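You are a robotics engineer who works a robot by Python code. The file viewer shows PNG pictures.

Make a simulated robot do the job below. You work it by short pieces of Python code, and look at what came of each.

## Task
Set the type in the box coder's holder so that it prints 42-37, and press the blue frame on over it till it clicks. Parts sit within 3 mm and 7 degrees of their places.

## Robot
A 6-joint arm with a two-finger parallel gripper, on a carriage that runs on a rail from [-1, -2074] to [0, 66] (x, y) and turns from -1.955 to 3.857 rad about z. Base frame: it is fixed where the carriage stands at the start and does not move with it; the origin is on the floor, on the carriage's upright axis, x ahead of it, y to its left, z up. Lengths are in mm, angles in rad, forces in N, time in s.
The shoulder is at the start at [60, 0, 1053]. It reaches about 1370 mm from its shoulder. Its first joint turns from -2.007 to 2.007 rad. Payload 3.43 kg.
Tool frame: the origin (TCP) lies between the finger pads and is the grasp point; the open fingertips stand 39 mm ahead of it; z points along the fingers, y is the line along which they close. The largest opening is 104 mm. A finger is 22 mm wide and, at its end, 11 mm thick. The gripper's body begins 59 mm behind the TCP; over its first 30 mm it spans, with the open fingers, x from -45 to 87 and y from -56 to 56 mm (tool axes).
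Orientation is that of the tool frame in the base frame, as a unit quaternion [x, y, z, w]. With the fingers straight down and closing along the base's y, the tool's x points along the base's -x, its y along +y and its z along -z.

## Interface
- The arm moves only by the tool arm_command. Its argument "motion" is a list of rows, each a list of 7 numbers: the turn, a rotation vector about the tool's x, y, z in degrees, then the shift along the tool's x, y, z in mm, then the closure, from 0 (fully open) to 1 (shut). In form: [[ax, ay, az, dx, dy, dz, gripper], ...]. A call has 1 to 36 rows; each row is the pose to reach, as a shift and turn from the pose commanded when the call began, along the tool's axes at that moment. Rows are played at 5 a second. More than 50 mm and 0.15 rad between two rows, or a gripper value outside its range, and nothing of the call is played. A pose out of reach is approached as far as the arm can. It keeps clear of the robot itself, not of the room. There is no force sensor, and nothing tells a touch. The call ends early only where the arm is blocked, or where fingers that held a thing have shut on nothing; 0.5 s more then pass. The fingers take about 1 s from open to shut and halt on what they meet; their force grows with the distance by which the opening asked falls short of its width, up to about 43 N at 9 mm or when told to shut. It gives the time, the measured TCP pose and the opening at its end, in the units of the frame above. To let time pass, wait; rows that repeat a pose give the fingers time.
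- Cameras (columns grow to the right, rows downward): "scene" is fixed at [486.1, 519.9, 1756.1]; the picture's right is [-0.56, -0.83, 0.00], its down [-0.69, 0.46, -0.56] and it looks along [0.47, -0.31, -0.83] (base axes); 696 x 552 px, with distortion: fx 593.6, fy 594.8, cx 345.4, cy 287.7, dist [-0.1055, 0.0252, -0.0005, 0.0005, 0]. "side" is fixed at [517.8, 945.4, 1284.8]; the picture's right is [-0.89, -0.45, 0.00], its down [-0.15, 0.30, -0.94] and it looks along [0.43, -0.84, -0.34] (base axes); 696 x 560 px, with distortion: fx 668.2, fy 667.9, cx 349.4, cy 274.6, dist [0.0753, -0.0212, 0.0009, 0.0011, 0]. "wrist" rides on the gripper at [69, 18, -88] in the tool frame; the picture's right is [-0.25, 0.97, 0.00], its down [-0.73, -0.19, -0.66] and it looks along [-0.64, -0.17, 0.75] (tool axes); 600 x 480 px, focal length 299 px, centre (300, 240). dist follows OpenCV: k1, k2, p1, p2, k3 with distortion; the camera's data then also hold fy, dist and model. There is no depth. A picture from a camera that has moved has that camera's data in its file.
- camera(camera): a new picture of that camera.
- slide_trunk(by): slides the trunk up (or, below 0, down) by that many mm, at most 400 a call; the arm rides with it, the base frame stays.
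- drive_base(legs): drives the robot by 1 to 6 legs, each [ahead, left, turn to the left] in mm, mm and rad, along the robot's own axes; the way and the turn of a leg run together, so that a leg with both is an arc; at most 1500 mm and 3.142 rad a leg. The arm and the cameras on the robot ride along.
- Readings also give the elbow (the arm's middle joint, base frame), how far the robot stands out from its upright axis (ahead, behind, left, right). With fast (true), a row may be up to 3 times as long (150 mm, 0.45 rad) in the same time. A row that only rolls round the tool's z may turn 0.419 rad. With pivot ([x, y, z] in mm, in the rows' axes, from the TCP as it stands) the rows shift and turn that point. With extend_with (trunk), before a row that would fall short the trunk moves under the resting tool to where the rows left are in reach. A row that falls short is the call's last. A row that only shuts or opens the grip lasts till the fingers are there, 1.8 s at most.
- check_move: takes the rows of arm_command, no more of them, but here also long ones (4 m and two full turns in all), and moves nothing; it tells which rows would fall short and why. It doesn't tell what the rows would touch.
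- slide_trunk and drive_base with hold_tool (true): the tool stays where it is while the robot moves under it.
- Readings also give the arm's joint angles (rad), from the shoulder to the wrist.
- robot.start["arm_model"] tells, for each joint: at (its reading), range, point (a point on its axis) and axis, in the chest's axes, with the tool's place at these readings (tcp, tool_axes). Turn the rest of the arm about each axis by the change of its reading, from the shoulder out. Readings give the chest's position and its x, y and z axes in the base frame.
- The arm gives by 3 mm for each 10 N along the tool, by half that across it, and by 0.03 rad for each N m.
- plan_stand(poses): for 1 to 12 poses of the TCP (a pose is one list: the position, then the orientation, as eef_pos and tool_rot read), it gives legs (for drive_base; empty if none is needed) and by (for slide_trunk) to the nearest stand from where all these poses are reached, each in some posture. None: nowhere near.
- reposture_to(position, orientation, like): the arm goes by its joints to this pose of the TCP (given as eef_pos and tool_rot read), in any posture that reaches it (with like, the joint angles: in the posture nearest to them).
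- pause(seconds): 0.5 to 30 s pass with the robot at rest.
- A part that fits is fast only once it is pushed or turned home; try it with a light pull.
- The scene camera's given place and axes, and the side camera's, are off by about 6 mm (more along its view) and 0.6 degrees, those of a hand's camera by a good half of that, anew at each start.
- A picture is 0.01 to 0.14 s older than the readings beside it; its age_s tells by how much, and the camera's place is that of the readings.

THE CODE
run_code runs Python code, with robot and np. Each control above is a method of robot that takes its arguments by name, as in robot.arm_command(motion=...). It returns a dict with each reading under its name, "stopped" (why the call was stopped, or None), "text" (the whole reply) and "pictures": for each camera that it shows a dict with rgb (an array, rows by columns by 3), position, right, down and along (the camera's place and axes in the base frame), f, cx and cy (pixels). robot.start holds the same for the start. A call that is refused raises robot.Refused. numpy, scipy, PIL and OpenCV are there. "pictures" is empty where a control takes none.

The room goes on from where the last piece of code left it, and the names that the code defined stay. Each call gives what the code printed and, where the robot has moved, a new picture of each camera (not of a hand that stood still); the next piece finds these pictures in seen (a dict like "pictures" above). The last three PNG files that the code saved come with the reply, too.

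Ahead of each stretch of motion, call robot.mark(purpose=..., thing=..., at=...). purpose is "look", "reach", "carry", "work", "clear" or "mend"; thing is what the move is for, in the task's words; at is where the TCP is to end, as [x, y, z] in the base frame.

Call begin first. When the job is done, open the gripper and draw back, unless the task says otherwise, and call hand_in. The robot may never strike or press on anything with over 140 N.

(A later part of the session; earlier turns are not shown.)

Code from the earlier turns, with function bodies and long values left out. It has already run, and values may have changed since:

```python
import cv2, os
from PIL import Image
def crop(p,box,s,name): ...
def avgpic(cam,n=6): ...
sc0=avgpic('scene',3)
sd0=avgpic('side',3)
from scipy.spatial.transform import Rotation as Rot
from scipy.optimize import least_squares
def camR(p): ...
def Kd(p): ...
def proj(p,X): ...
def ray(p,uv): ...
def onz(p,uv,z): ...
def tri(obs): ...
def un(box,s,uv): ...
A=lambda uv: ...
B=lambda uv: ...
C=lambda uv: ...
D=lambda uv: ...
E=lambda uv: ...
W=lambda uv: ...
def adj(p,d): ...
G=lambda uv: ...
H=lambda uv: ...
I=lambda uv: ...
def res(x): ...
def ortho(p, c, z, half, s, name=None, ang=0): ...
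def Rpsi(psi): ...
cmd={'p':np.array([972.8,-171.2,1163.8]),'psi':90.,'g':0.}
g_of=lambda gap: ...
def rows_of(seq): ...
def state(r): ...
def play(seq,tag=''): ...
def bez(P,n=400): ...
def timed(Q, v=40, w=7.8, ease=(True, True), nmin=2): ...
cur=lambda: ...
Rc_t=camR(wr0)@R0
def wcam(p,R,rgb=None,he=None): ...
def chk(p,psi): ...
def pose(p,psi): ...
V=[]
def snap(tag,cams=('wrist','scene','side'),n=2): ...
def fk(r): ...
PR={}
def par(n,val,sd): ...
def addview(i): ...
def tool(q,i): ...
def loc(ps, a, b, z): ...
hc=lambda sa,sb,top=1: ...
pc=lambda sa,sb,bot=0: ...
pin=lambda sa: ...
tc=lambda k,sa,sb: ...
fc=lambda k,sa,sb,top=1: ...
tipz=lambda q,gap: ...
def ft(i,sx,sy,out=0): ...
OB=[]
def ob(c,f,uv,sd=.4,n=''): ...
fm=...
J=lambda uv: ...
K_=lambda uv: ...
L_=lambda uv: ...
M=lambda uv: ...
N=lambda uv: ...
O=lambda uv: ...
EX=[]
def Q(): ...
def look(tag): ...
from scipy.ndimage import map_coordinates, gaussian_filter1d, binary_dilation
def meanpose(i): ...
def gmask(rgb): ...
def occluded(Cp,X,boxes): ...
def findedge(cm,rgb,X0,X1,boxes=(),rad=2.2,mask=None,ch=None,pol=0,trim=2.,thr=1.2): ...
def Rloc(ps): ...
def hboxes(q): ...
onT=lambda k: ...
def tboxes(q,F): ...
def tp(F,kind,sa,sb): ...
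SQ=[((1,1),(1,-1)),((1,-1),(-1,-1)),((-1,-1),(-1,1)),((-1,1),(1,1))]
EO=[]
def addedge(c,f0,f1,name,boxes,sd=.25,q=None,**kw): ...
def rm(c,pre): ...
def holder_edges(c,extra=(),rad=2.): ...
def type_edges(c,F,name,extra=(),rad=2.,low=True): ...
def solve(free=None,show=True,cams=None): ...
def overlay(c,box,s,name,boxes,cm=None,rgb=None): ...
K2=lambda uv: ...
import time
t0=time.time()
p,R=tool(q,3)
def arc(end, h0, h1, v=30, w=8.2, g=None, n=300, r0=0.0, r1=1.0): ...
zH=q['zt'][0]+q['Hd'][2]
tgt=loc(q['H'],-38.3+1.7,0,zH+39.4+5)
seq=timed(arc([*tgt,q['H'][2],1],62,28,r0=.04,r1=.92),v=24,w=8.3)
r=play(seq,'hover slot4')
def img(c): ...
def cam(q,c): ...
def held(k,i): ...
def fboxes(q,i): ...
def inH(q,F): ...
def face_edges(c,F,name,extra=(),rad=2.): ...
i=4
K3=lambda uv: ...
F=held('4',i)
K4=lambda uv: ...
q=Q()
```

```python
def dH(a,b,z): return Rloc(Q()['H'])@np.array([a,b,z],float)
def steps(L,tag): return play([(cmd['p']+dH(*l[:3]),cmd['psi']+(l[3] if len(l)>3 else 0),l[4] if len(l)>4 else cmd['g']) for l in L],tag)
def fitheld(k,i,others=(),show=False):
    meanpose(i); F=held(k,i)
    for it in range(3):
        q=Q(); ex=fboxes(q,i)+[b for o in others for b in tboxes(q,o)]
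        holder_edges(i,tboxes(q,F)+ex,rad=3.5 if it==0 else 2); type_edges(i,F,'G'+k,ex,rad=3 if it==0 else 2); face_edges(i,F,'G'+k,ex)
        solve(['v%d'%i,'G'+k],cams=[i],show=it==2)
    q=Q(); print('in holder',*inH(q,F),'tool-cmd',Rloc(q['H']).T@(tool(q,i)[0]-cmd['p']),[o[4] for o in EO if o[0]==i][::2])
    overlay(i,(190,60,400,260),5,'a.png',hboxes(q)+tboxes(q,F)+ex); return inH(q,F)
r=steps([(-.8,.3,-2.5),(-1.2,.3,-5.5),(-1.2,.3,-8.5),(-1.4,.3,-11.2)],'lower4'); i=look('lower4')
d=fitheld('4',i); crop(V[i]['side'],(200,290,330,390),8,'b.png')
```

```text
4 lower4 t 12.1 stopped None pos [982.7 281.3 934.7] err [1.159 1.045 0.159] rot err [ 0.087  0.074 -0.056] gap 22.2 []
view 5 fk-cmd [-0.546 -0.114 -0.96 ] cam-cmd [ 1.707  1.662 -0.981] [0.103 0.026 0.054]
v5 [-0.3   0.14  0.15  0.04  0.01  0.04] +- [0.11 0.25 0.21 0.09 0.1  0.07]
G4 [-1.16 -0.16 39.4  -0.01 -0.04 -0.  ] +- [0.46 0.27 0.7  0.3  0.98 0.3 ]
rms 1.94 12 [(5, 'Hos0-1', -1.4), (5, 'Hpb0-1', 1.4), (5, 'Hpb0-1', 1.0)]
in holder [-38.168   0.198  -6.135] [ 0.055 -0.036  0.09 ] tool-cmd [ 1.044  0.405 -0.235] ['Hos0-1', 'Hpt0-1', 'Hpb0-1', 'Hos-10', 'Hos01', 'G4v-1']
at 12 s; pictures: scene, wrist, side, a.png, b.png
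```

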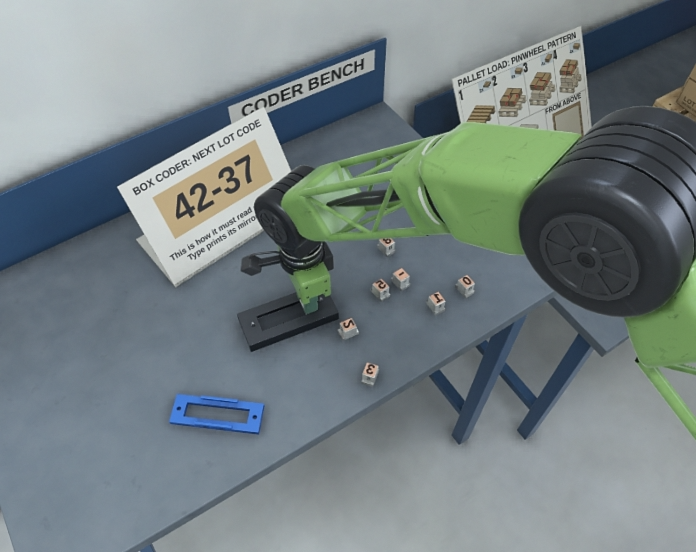

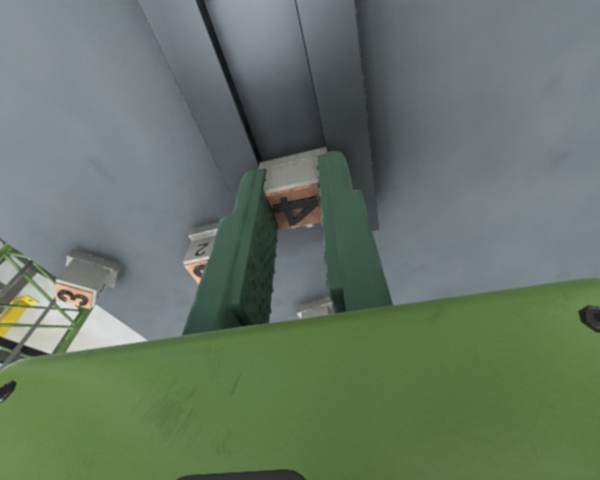

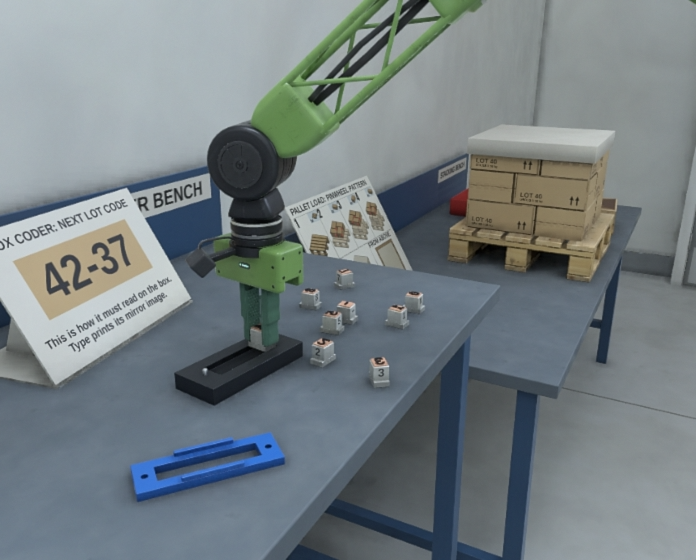

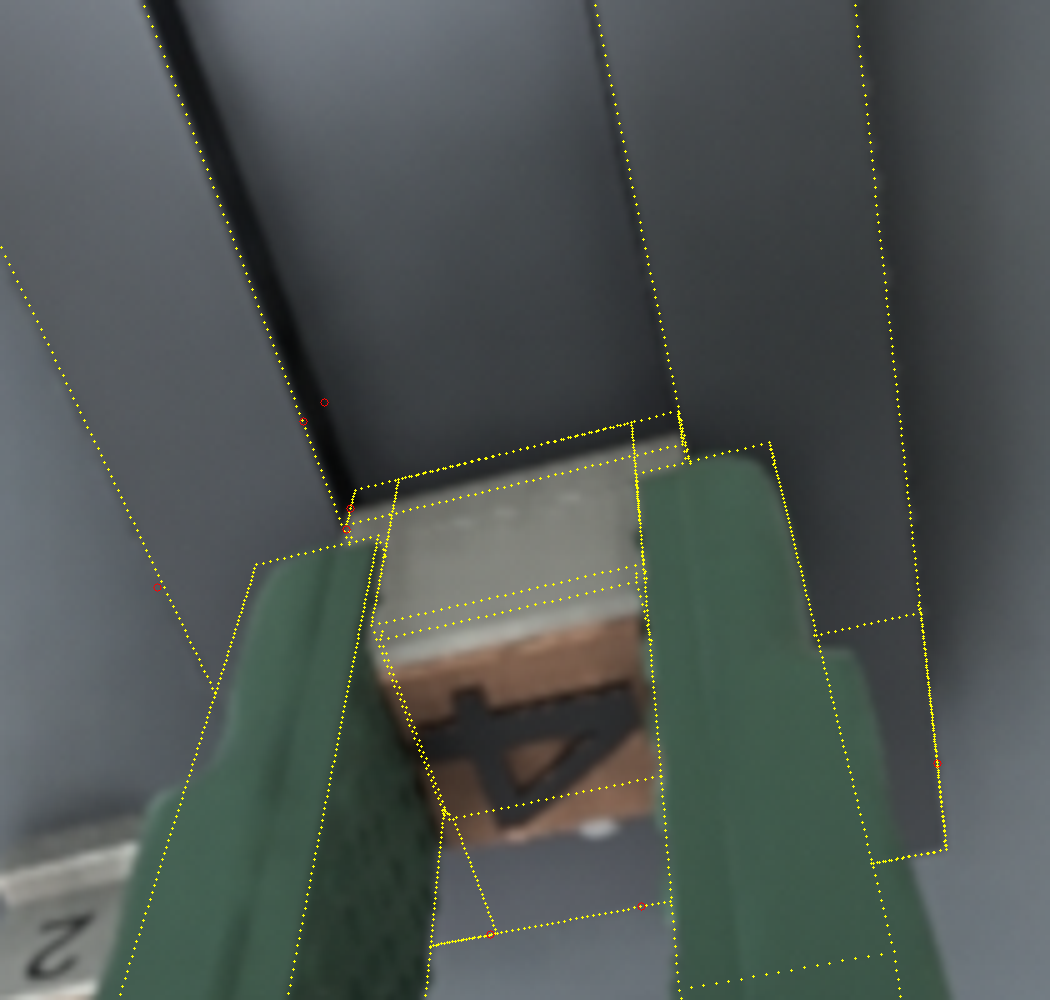

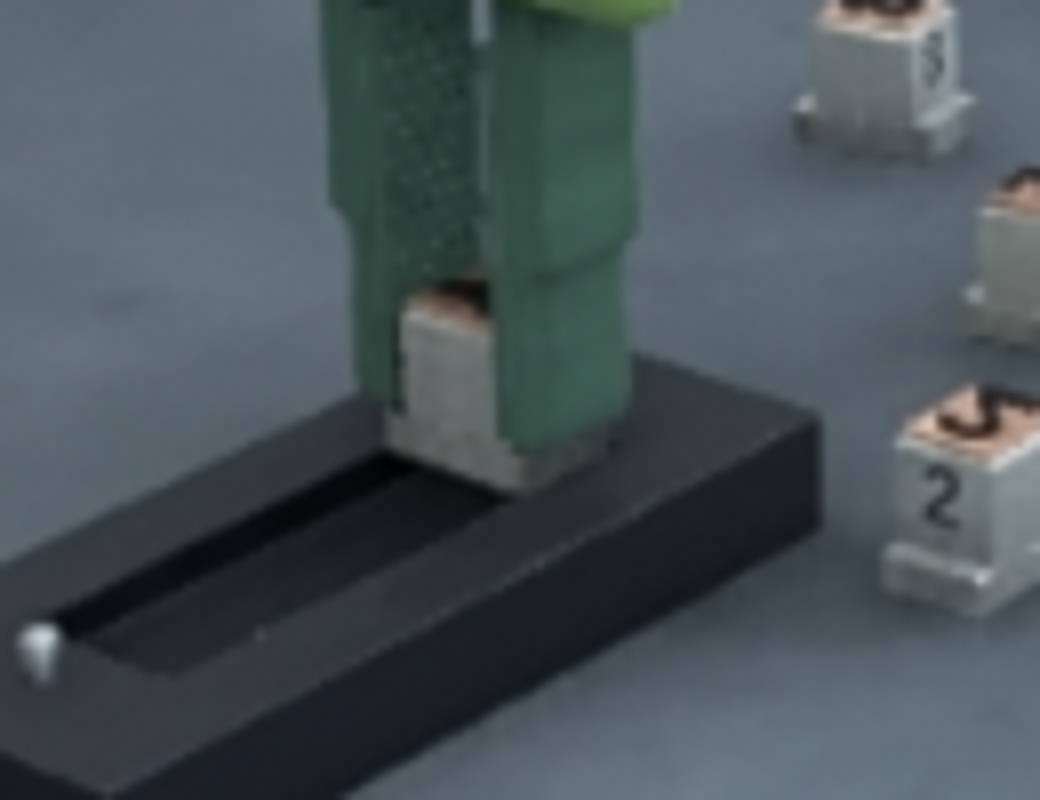

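```python
rm(5,'G4'); solve(['v4','G4'],cams=[4,'side:4'],show=False)
par('G4b',[-1.4,0,33.8,0,0,0],[1.5,.3,2,.3,3,.3]); F=held('4b',5)
K5=lambda uv:un((200,290),8,uv)
for k,s,uv in (('b',(1,1),(386,445)),('b',(1,-1),(522,496))): ob('side:5',tp(F,k,*s),K5(uv),.4,'4b')
fitheld('4b',5); solve(['v5','G4b'],cams=[5,'side:5']); q=Q(); print(inH(q,F))
def enh(rgb,box,s,name,lo=None,hi=None):
    a=np.array(Image.fromarray(rgb).crop(box).resize((int((box[2]-box[0])*s),int((box[3]-box[1])*s)),Image.BICUBIC)).astype(float)
    lo=a.min() if lo is None else lo; hi=a.max() if hi is None else hi
    Image.fromarray((np.clip((a-lo)/(hi-lo),0,1)*255).astype(np.uint8)).save(name)
enh(img(5),(245,125,340,185),14,'b.png',10,130)
def wview(i): c=cam(Q(),i); c['rgb']=img(i); return c
def plan(i,a,z,half=(22,14),s=28,name='c.png',lo=10,hi=140,lines=()):
    q=Q(); im=ortho(wview(i),loc(q['H'],a,0,0),q['zt'][0]+q['Hd'][2]+z,half,s,None,q['H'][2]+90).astype(float)
    im=(np.clip((im-lo)/(hi-lo),0,1)*255).astype(np.uint8)
    for b in range(-int(half[0])+1,int(half[0])): x=int((b+half[0])*s); cv2.line(im,(x,0),(x,25 if b%5==0 else 10),(255,255,0),1)
    for aa in range(int(np.ceil(a-half[1])),int(a+half[1])):
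        y=int((a+half[1]-aa)*s); cv2.line(im,(0,y),(25 if aa%5==0 else 10,y),(255,255,0),1)
        if aa%5==0: cv2.putText(im,str(aa),(28,y+5),0,.5,(255,255,0))
    Image.fromarray(im).save(name); return im
im=plan(5,-22,0)
for i,a in ((4,-5),(5,-15),(5,5),(3,30)):
    o=ortho(wview(i),loc(q['H'],a,0,0),q['zt'][0]+q['Hd'][2],(20,5),4,None,q['H'][2]+90).mean((0,2)); b=(np.arange(len(o))+.5)/4-20
    print(i,a,'cam',Rloc(q['H']).T@(cam(q,i)['position']-loc(q['H'],0,0,901)))
    for lo,hi in((-18,-12),(13,18)): m=(b>lo)&(b<hi); print(' '.join('%.1f:%d'%x for x in zip(b[m],o[m])))
```

```text
v5 [-0.31  0.12  0.16  0.03  0.01  0.04] +- [0.11 0.25 0.21 0.09 0.1  0.07]
G4b [-1.09  0.   34.63 -0.02 -0.02  0.05] +- [0.27 0.3  0.5  0.29 0.31 0.25]
rms 1.69 16 [(5, 'Hos0-1', -1.4), (5, 'Hpb0-1', 1.3), (5, 'Hpb0-1', 1.0)]
in holder [-38.128   0.362  -1.352] [-0.002 -0.053  0.074] tool-cmd [ 1.016  0.406 -0.221] ['Hos0-1', 'Hpt0-1', 'Hpb0-1', 'Hos-10', 'Hos01', 'G4br10', 'G4bb10', 'G4br-10']
v5 [-0.27  0.23  0.29  0.03  0.01  0.03] +- [0.1  0.24 0.2  0.09 0.1  0.07]
G4b [-0.76  0.21 33.99 -0.04 -0.15  0.09] +- [0.22 0.29 0.4  0.28 0.3  0.25]
rms 1.58 20 [(5, 'Hos0-1', -1.4), (5, 'Hpb0-1', 1.3), (5, 'Hpb0-1', 1.0)]
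(array([-37.678,   0.595,  -0.573]), array([-0.05 ,  0.088,  0.05 ]))
4 -5 cam [ 28.125  17.832 134.232]
-17.9:95 -17.6:95 -17.4:95 -17.1:96 -16.9:97 -16.6:97 -16.4:94 -16.1:86 -15.9:72 -15.6:54 -15.4:37 -15.1:26 -14.9:21 -14.6:21 -14.4:21 -14.1:20 -13.9:22 -13.6:28 -13.4:36 -13.1:44 -12.9:49 -12.6:52 -12.4:53 -12.1:54
13.1:66 13.4:65 13.6:65 13.9:64 14.1:64 14.4:63 14.6:60 14.9:54 15.1:51 15.4:55 15.6:64 15.9:73 16.1:76 16.4:77 16.6:76 16.9:76 17.1:76 17.4:75 17.6:75 17.9:75
5 -15 cam [ 27.342  19.107 123.513]
-17.9:87 -17.6:87 -17.4:87 -17.1:87 -16.9:88 -16.6:88 -16.4:85 -16.1:78 -15.9:65 -15.6:48 -15.4:32 -15.1:20 -14.9:15 -14.6:14 -14.4:14 -14.1:14 -13.9:15 -13.6:19 -13.4:26 -13.1:34 -12.9:40 -12.6:44 -12.4:45 -12.1:46
13.1:54 13.4:54 13.6:53 13.9:53 14.1:53 14.4:52 14.6:51 14.9:48 15.1:45 15.4:47 15.6:54 15.9:60 16.1:64 16.4:65 16.6:64 16.9:64 17.1:64 17.4:64 17.6:63 17.9:63
5 5 cam [ 27.342  19.107 123.513]
-17.9:109 -17.6:109 -17.4:109 -17.1:110 -16.9:111 -16.6:112 -16.4:110 -16.1:101 -15.9:83 -15.6:59 -15.4:38 -15.1:26 -14.9:23 -14.6:24 -14.4:24 -14.1:23 -13.9:22 -13.6:27 -13.4:37 -13.1:50 -12.9:60 -12.6:66 -12.4:68 -12.1:69
13.1:93 13.4:93 13.6:92 13.9:91 14.1:91 14.4:91 14.6:90 14.9:83 15.1:70 15.4:64 15.6:72 15.9:88 16.1:97 16.4:99 16.6:98 16.9:97 17.1:97 17.4:97 17.6:97 17.9:96
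3 30 cam [-11.185  23.71  108.908]
-17.9:0 -17.6:0 -17.4:0 -17.1:0 -16.9:0 -16.6:0 -16.4:0 -16.1:0 -15.9:0 -15.6:0 -15.4:0 -15.1:0 -14.9:0 -14.6:0 -14.4:0 -14.1:0 -13.9:0 -13.6:0 -13.4:0 -13.1:0 -12.9:0 -12.6:0 -12.4:0 -12.1:0
13.1:128 13.4:127 13.6:126 13.9:125 14.1:125 14.4:124 14.6:124 14.9:124 15.1:119 15.4:103 15.6:104 15.9:124 16.1:134 16.4:133 16.6:132 16.9:132 17.1:132 17.4:131 17.6:131 17.9:131
at 12 s; pictures: a.png, b.png, c.png
```

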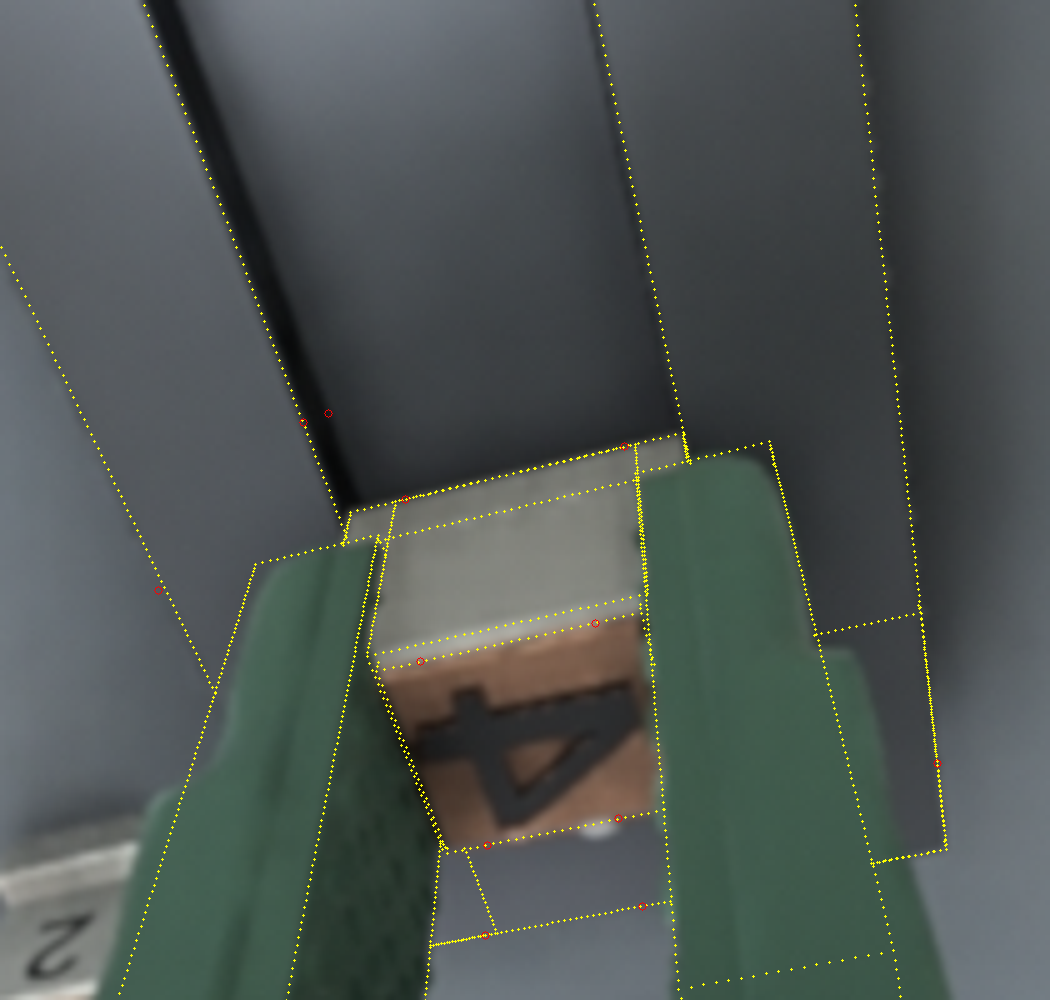

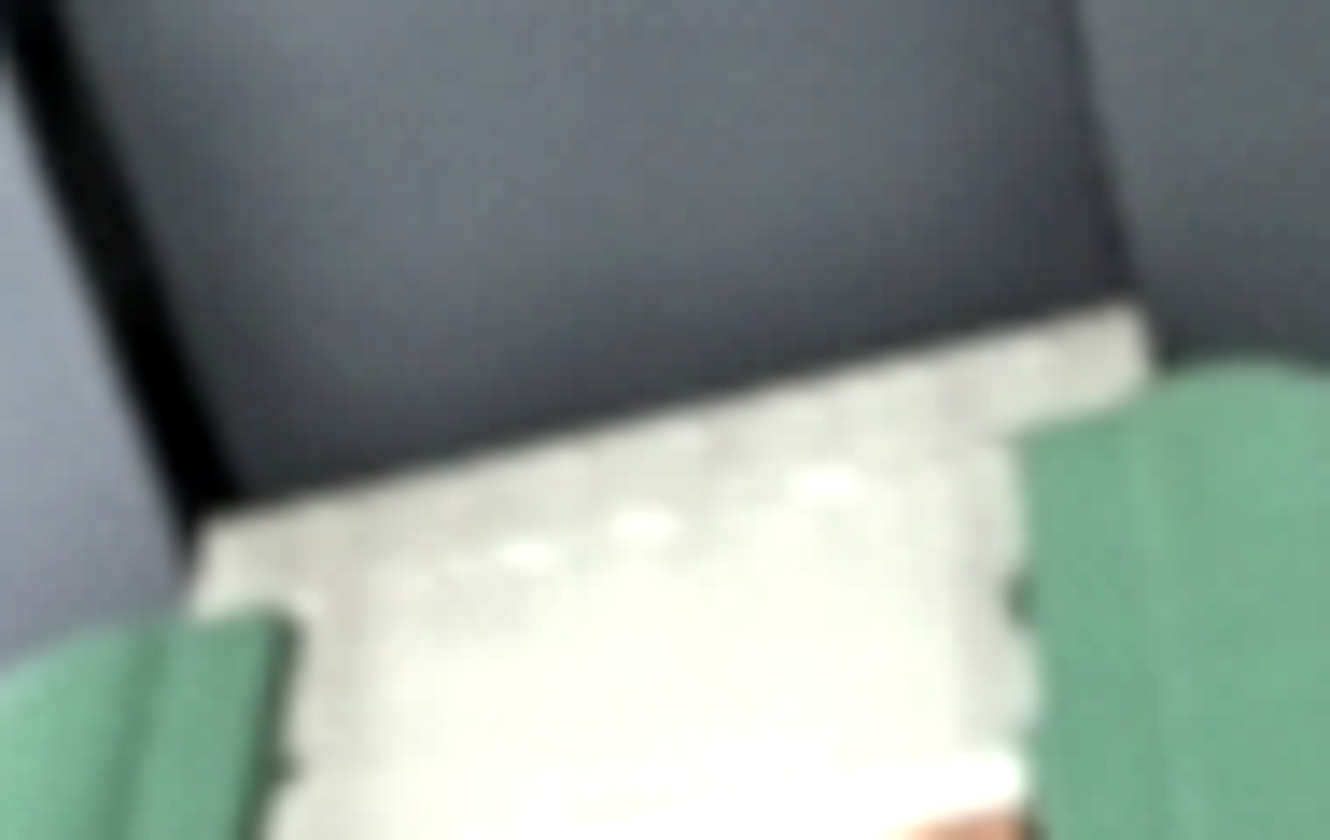

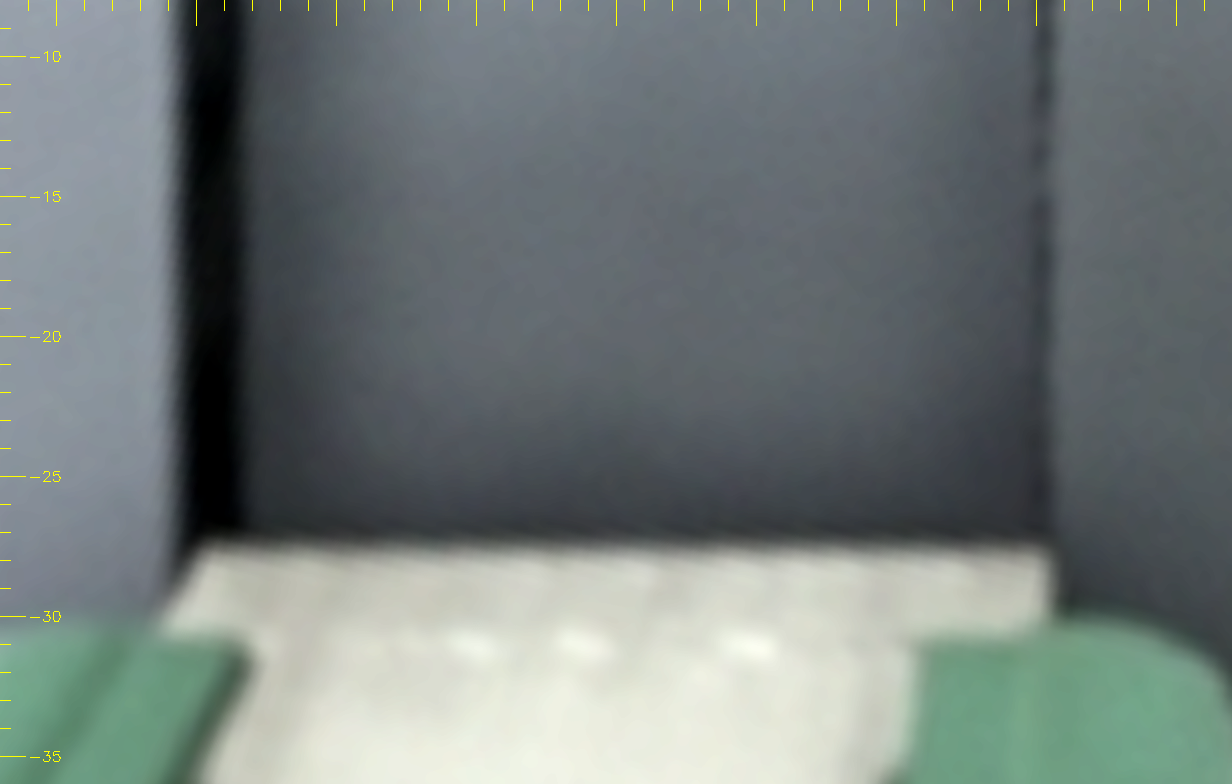

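```python
robot.mark(purpose='mend',thing='type 4',at=[*map(float,cmd['p']+dH(-2.5,-.5,-6))])
r=steps([(-.3,-.25,1.),(-.8,-.5,1.)],'ease4'); i=look('ease4')
def cross(b,o,lo,hi,pol):
    g=gaussian_filter1d(o,2,order=1)*pol; m=(b>lo)&(b<hi); return b[m][g[m].argmax()]
def lateral(i,F):
    q=Q(); d,_=inH(q,F); zH=q['zt'][0]+q['Hd'][2]; af=d[0]+q['Td'][0]/2; s=16; b=(np.arange(40*s)+.5)/s-20; out={}
    def prof(a,z,h): return ortho(wview(i),loc(q['H'],a,0,0),zH+z,(20,h),s,None,q['H'][2]+90).astype(float).mean((0,2))
    for da in (5,25):
        if af+da+3<50: o=prof(af+da,0,3); out['pocket%d'%da]=(cross(b,o,-18,-14,-1),cross(b,o,14,18,1))
    o=np.mean([prof(af,d[2]+h,.2) for h in (2,3,4)],0); out['foot']=(cross(b,o,-18,-13,1),cross(b,o,13,18,-1))
    print({k:(round(x,2),round(y,2),'mid',round((x+y)/2,2)) for k,(x,y) in ((k,map(float,v)) for k,v in out.items())}); return out
d=fitheld('4b',i); lateral(5,held('4b',5)); lateral(4,held('4',4)); lateral(i,held('4b',i)); im=plan(i,-22,0)
```

```text
5 ease4 t 12.8 stopped None pos [980.9 280.  936.6] err [-0.02   0.456  1.059] rot err [ 0.087  0.074 -0.056] gap 22.2 []
view 6 fk-cmd [ 0.583 -1.356  1.508] cam-cmd [ 0.057  1.989 -0.95 ] [-0.082  0.068  0.049]
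v6 [ 0.14  0.22 -0.1   0.03 -0.    0.05] +- [0.11 0.25 0.21 0.09 0.1  0.07]
G4b [-1.09  0.   34.66 -0.05 -0.02  0.08] +- [0.27 0.3  0.5  0.29 0.31 0.25]
rms 1.64 16 [(6, 'Hos0-1', -1.3), (6, 'Hpb0-1', 1.3), (6, 'Hpb0-1', 1.0)]
in holder [-39.365  -0.157   0.484] [-0.041 -0.009 -0.013] tool-cmd [0.609 0.35  0.646] ['Hos0-1', 'Hpt0-1', 'Hpb0-1', 'Hos-10', 'Hos01', 'G4br10', 'G4bb10', 'G4br-10']
{'pocket5': (-15.66, 15.53, 'mid', -0.06), 'pocket25': (-15.72, 15.72, 'mid', 0.0), 'foot': (-14.91, 15.47, 'mid', 0.28)}
{'pocket5': (-15.59, 15.59, 'mid', 0.0), 'pocket25': (-15.66, 15.59, 'mid', -0.03), 'foot': (-15.72, 14.78, 'mid', -0.47)}
{'pocket5': (-15.72, 15.59, 'mid', -0.06), 'pocket25': (-15.72, 15.66, 'mid', -0.03), 'foot': (-15.47, 15.09, 'mid', -0.19)}
at 13 s; pictures: scene, wrist, side, a.png, c.png
```

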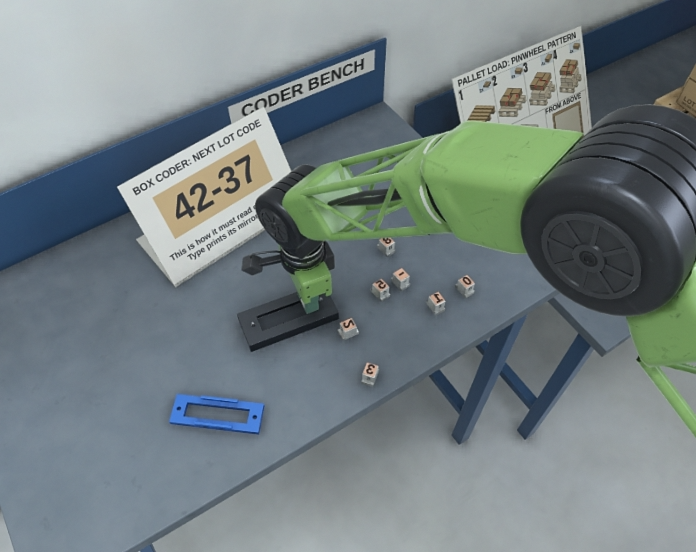

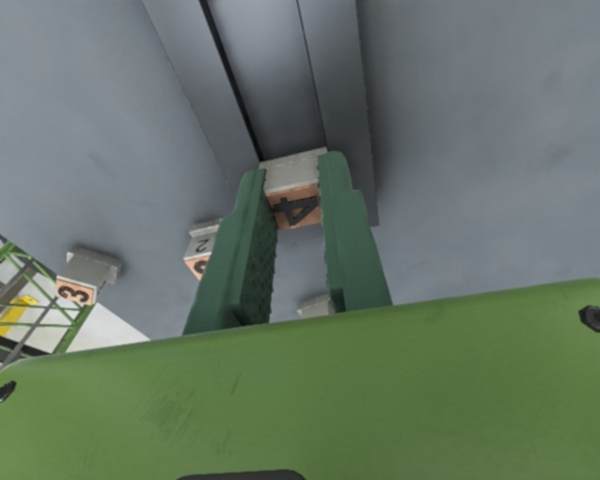

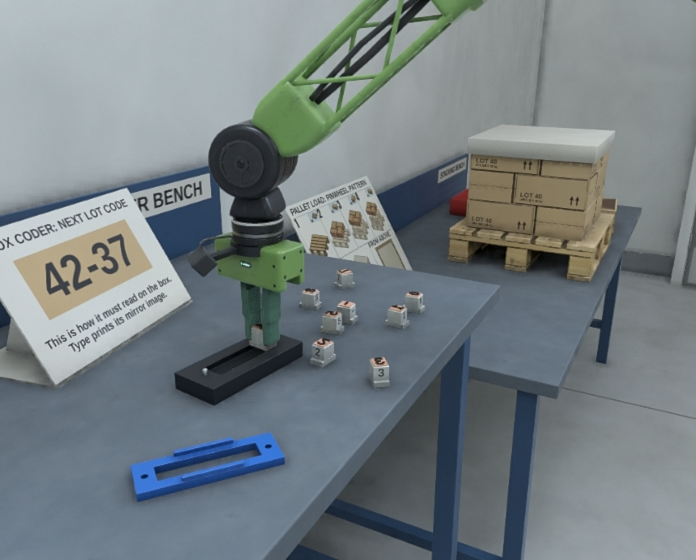

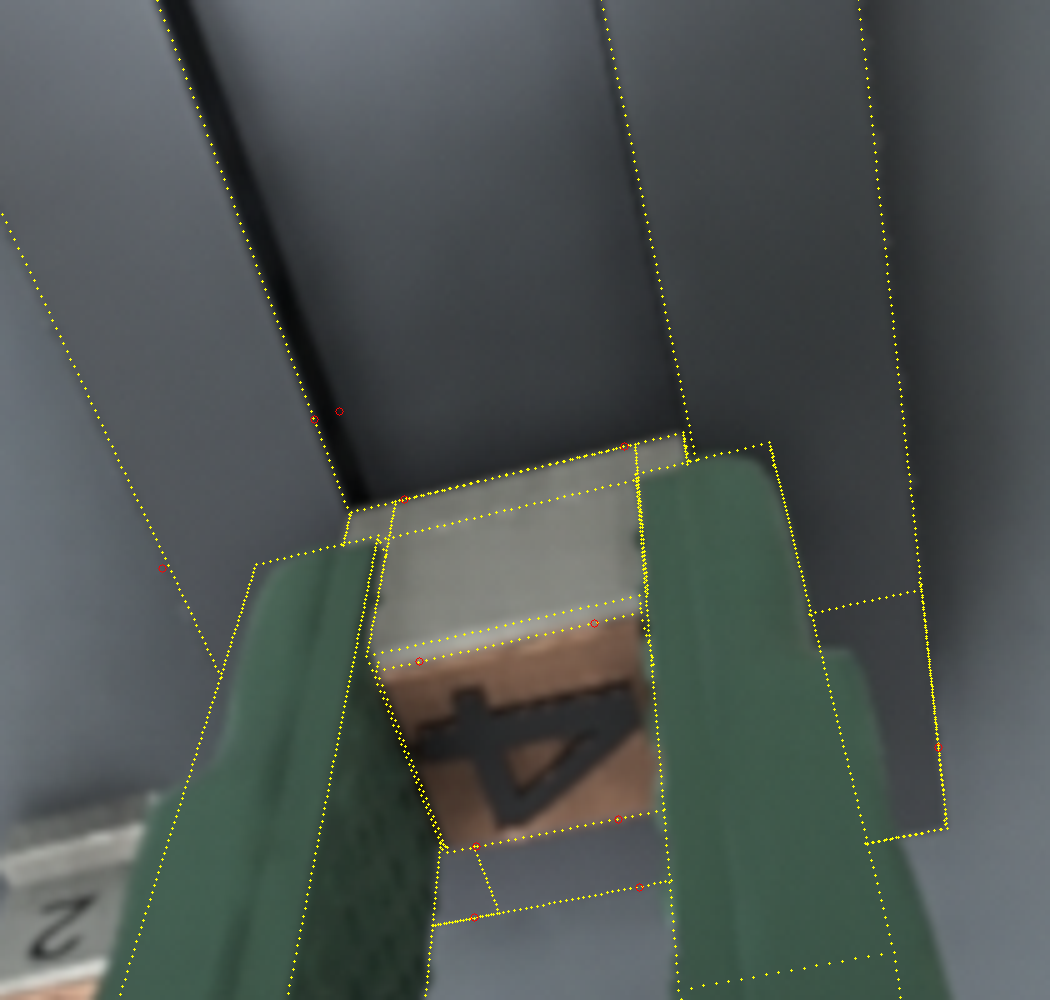

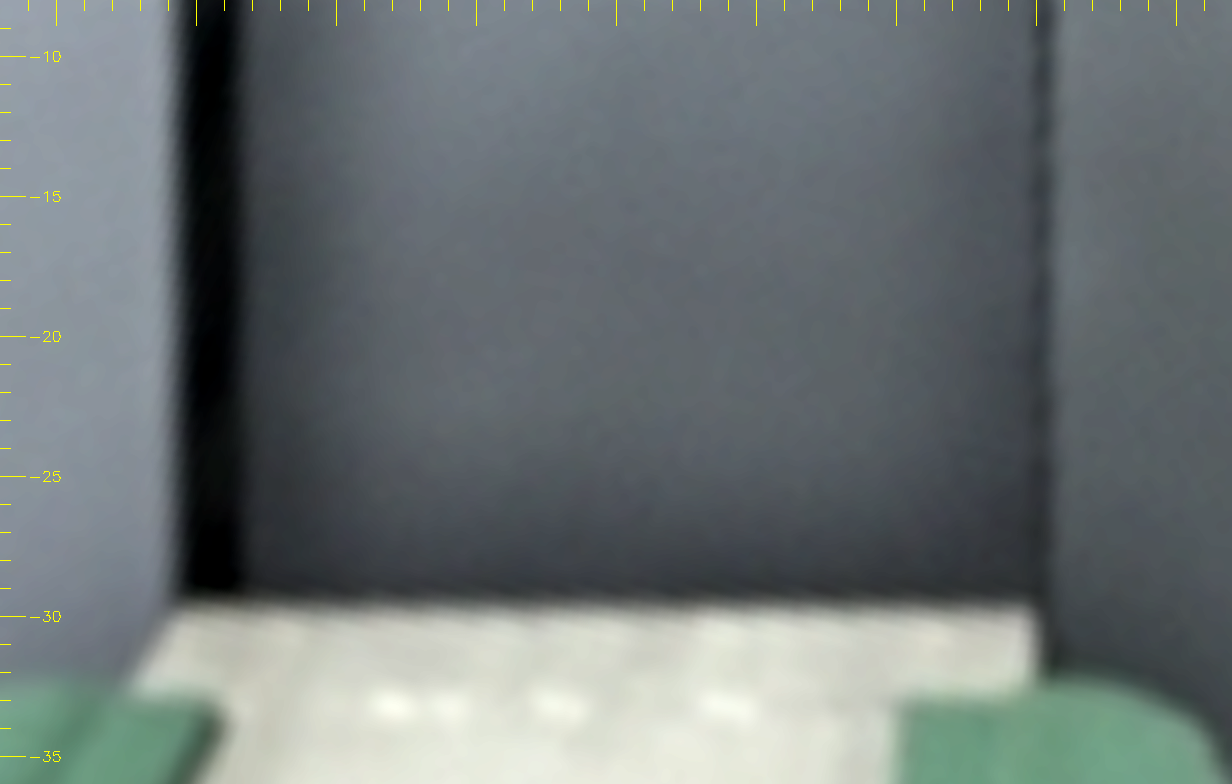

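```python
robot.mark(purpose='carry',thing='type 4',at=[*map(float,cmd['p']+dH(-1.5,0,-7.5))])
r=steps([(0,0,-1.2),(0,0,-2.6),(0,0,-4.5),(-.5,0,-7.3)],'lower4b'); i=look('lower4b')
d=fitheld('4b',i); lateral(i,held('4b',i)); crop(V[i]['side'],(200,290,330,390),8,'b.png')
```

```text
6 lower4b t 13.9 stopped None pos [980.6 279.6 927.3] err [-0.241  0.55  -0.941] rot err [ 0.087  0.074 -0.056] gap 22.2 []
view 7 fk-cmd [-0.609 -1.143 -0.253] cam-cmd [-0.275  0.63   0.58 ] [ 0.019 -0.041  0.067]
v7 [ 0.4   0.36  0.22  0.07 -0.01  0.05] +- [0.1  0.26 0.21 0.1  0.1  0.07]
G4b [-1.21  0.   34.65 -0.07 -0.18  0.1 ] +- [0.28 0.3  0.53 0.29 0.31 0.25]
rms 1.68 16 [(7, 'Hos0-1', -1.2), (7, 'Hpb0-1', 1.4), (7, 'Hpb0-1', 1.1)]
in holder [-40.208  -0.449  -7.225] [-0.055  0.09  -0.031] tool-cmd [0.345 0.062 0.229] ['Hos0-1', 'Hpt0-1', 'Hpb0-1', 'Hos-10', 'Hos01', 'G4br10', 'G4bb10', 'G4br-10']
{'pocket5': (-15.72, 15.59, 'mid', -0.06), 'pocket25': (-15.72, 15.66, 'mid', -0.03), 'foot': (-15.84, 14.78, 'mid', -0.53)}
at 14 s; pictures: scene, wrist, side, a.png, b.png
```

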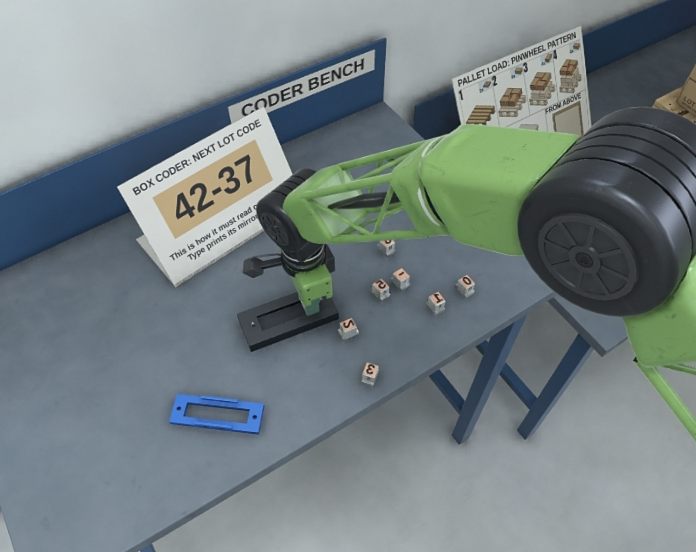

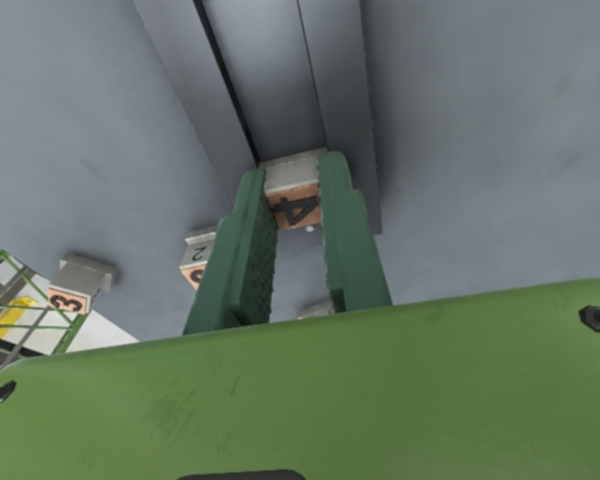

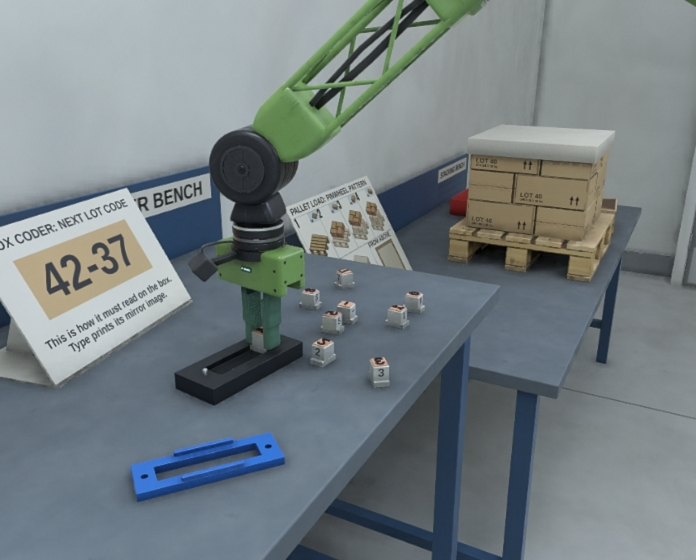

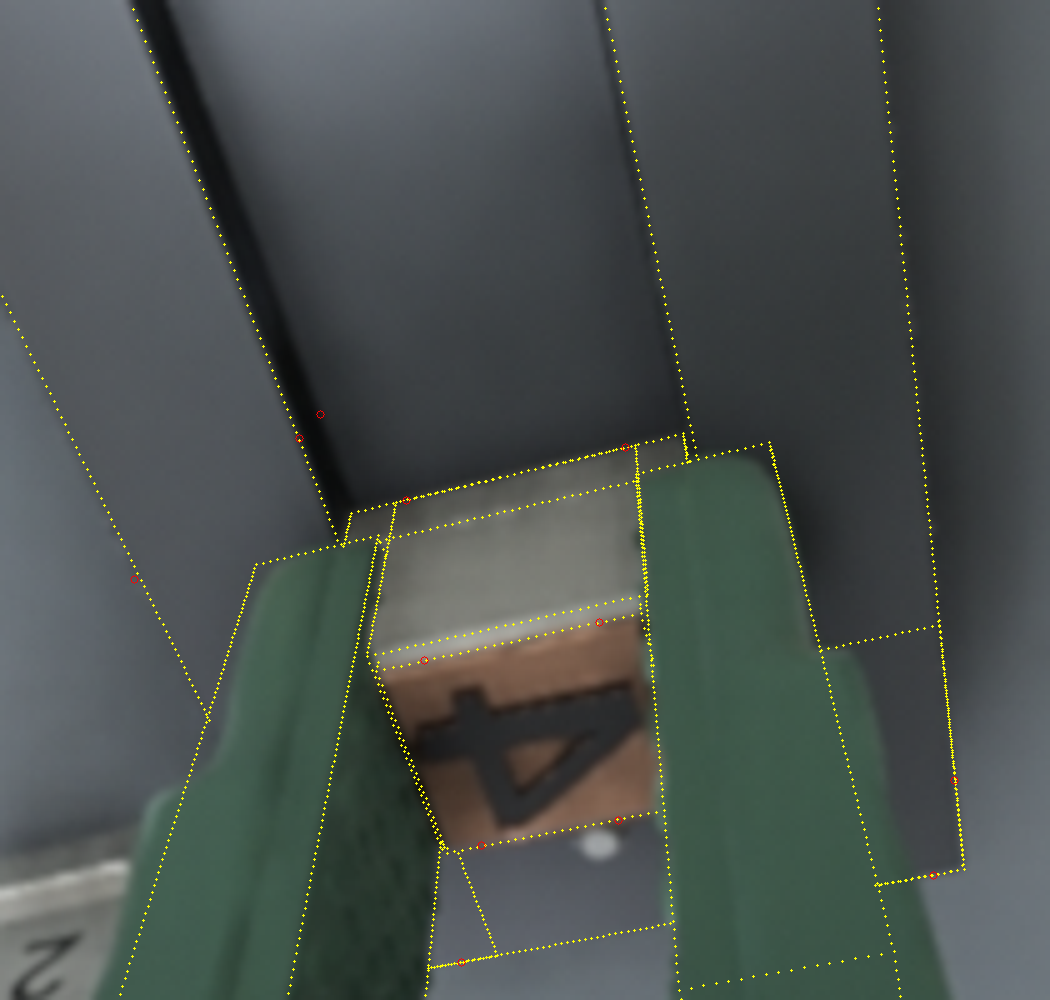

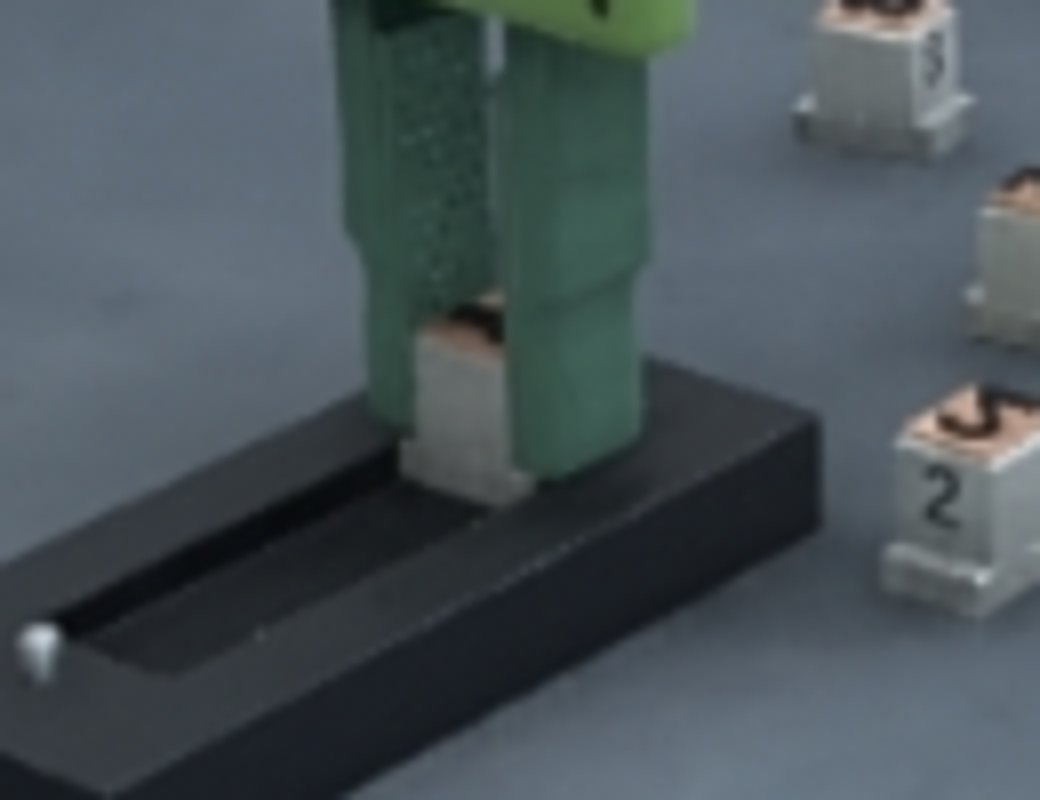

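```python
def hop(end,up,down,h0,h1,g0=None,n=200):
    # straight up by `up`, an arch with the turn and the change of grip, straight down by `down`
    a=cur(); e=np.array(end,float)
    if g0 is not None: a[4]=g0
    a1=a+[0,0,up,0,0]; e1=e+[0,0,down,0,0]
    Pp=bez([a1[:3],a1[:3]+[0,0,h0],e1[:3]+[0,0,h1],e1[:3]],n); t=np.linspace(0,1,n); u=t*t*(3-2*t)
    mid=np.c_[Pp,a[3]+(e[3]-a[3])*u,np.where(t>.15,e[4],a[4])]
    return np.vstack([np.linspace(a,a1,30),mid,np.linspace(e1,e,30)])
def grasp_pose(k,off=2.3): q=Q(); return np.r_[loc(q['T'+k],off,0,q['zt'][0]+40),q['T'+k][2],g_of(42)]
robot.mark(purpose='work',thing='type 4',at=[*map(float,cmd['p']+dH(-1.1,0,0))])
r=steps([(-1.1,.3,0)],'slide4'); i=look('slide4'); d=fitheld('4b',i)
robot.mark(purpose='clear',thing='type 4',at=[*map(float,cmd['p']+dH(0,0,26))])
r=steps([(0,0,.4,0,g_of(30))],'open4'); i=look('open4')
crop(V[i]['wrist'],(220,100,400,250),7,'b.png')
```

```text
7 slide4 t 14.3 stopped None pos [980.6 279.2 927.3] err [-0.363  1.283 -0.941] rot err [ 0.175  0.149 -0.056] gap 22.2 []
view 8 fk-cmd [-0.647 -0.12  -0.044] cam-cmd [-0.699  2.259  0.046] [ 0.114 -0.096  0.167]
v8 [ 0.43 -0.19  0.32  0.02 -0.    0.02] +- [0.1  0.25 0.21 0.09 0.1  0.07]
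G4b [-1.29  0.03 34.83 -0.05 -0.16  0.09] +- [0.26 0.18 0.48 0.27 0.3  0.25]
rms 1.67 18 [(8, 'Hos0-1', -1.3), (8, 'Hpb0-1', 1.5), (8, 'Hpb0-1', 1.1)]
in holder [-40.805  -0.375  -7.418] [-0.012  0.014 -0.004] tool-cmd [ 0.893 -0.186  0.217] ['Hos0-1', 'Hpt0-1', 'Hpb0-1', 'Hos-10', 'Hos01', 'G4br10', 'G4bb10', 'G4br0-1', 'G4br-10']
8 open4 t 15.2 stopped None pos [981.7 277.6 927.6] err [ 0.737 -0.317 -1.041] rot err [ 0.175  0.149 -0.056] gap 29.8 []
view 9 fk-cmd [ 0.407 -0.57   0.294] cam-cmd [ 1.189  1.307 -0.019] [ 0.126 -0.001  0.11 ]
at 15 s; pictures: scene, wrist, side, a.png, b.png
```

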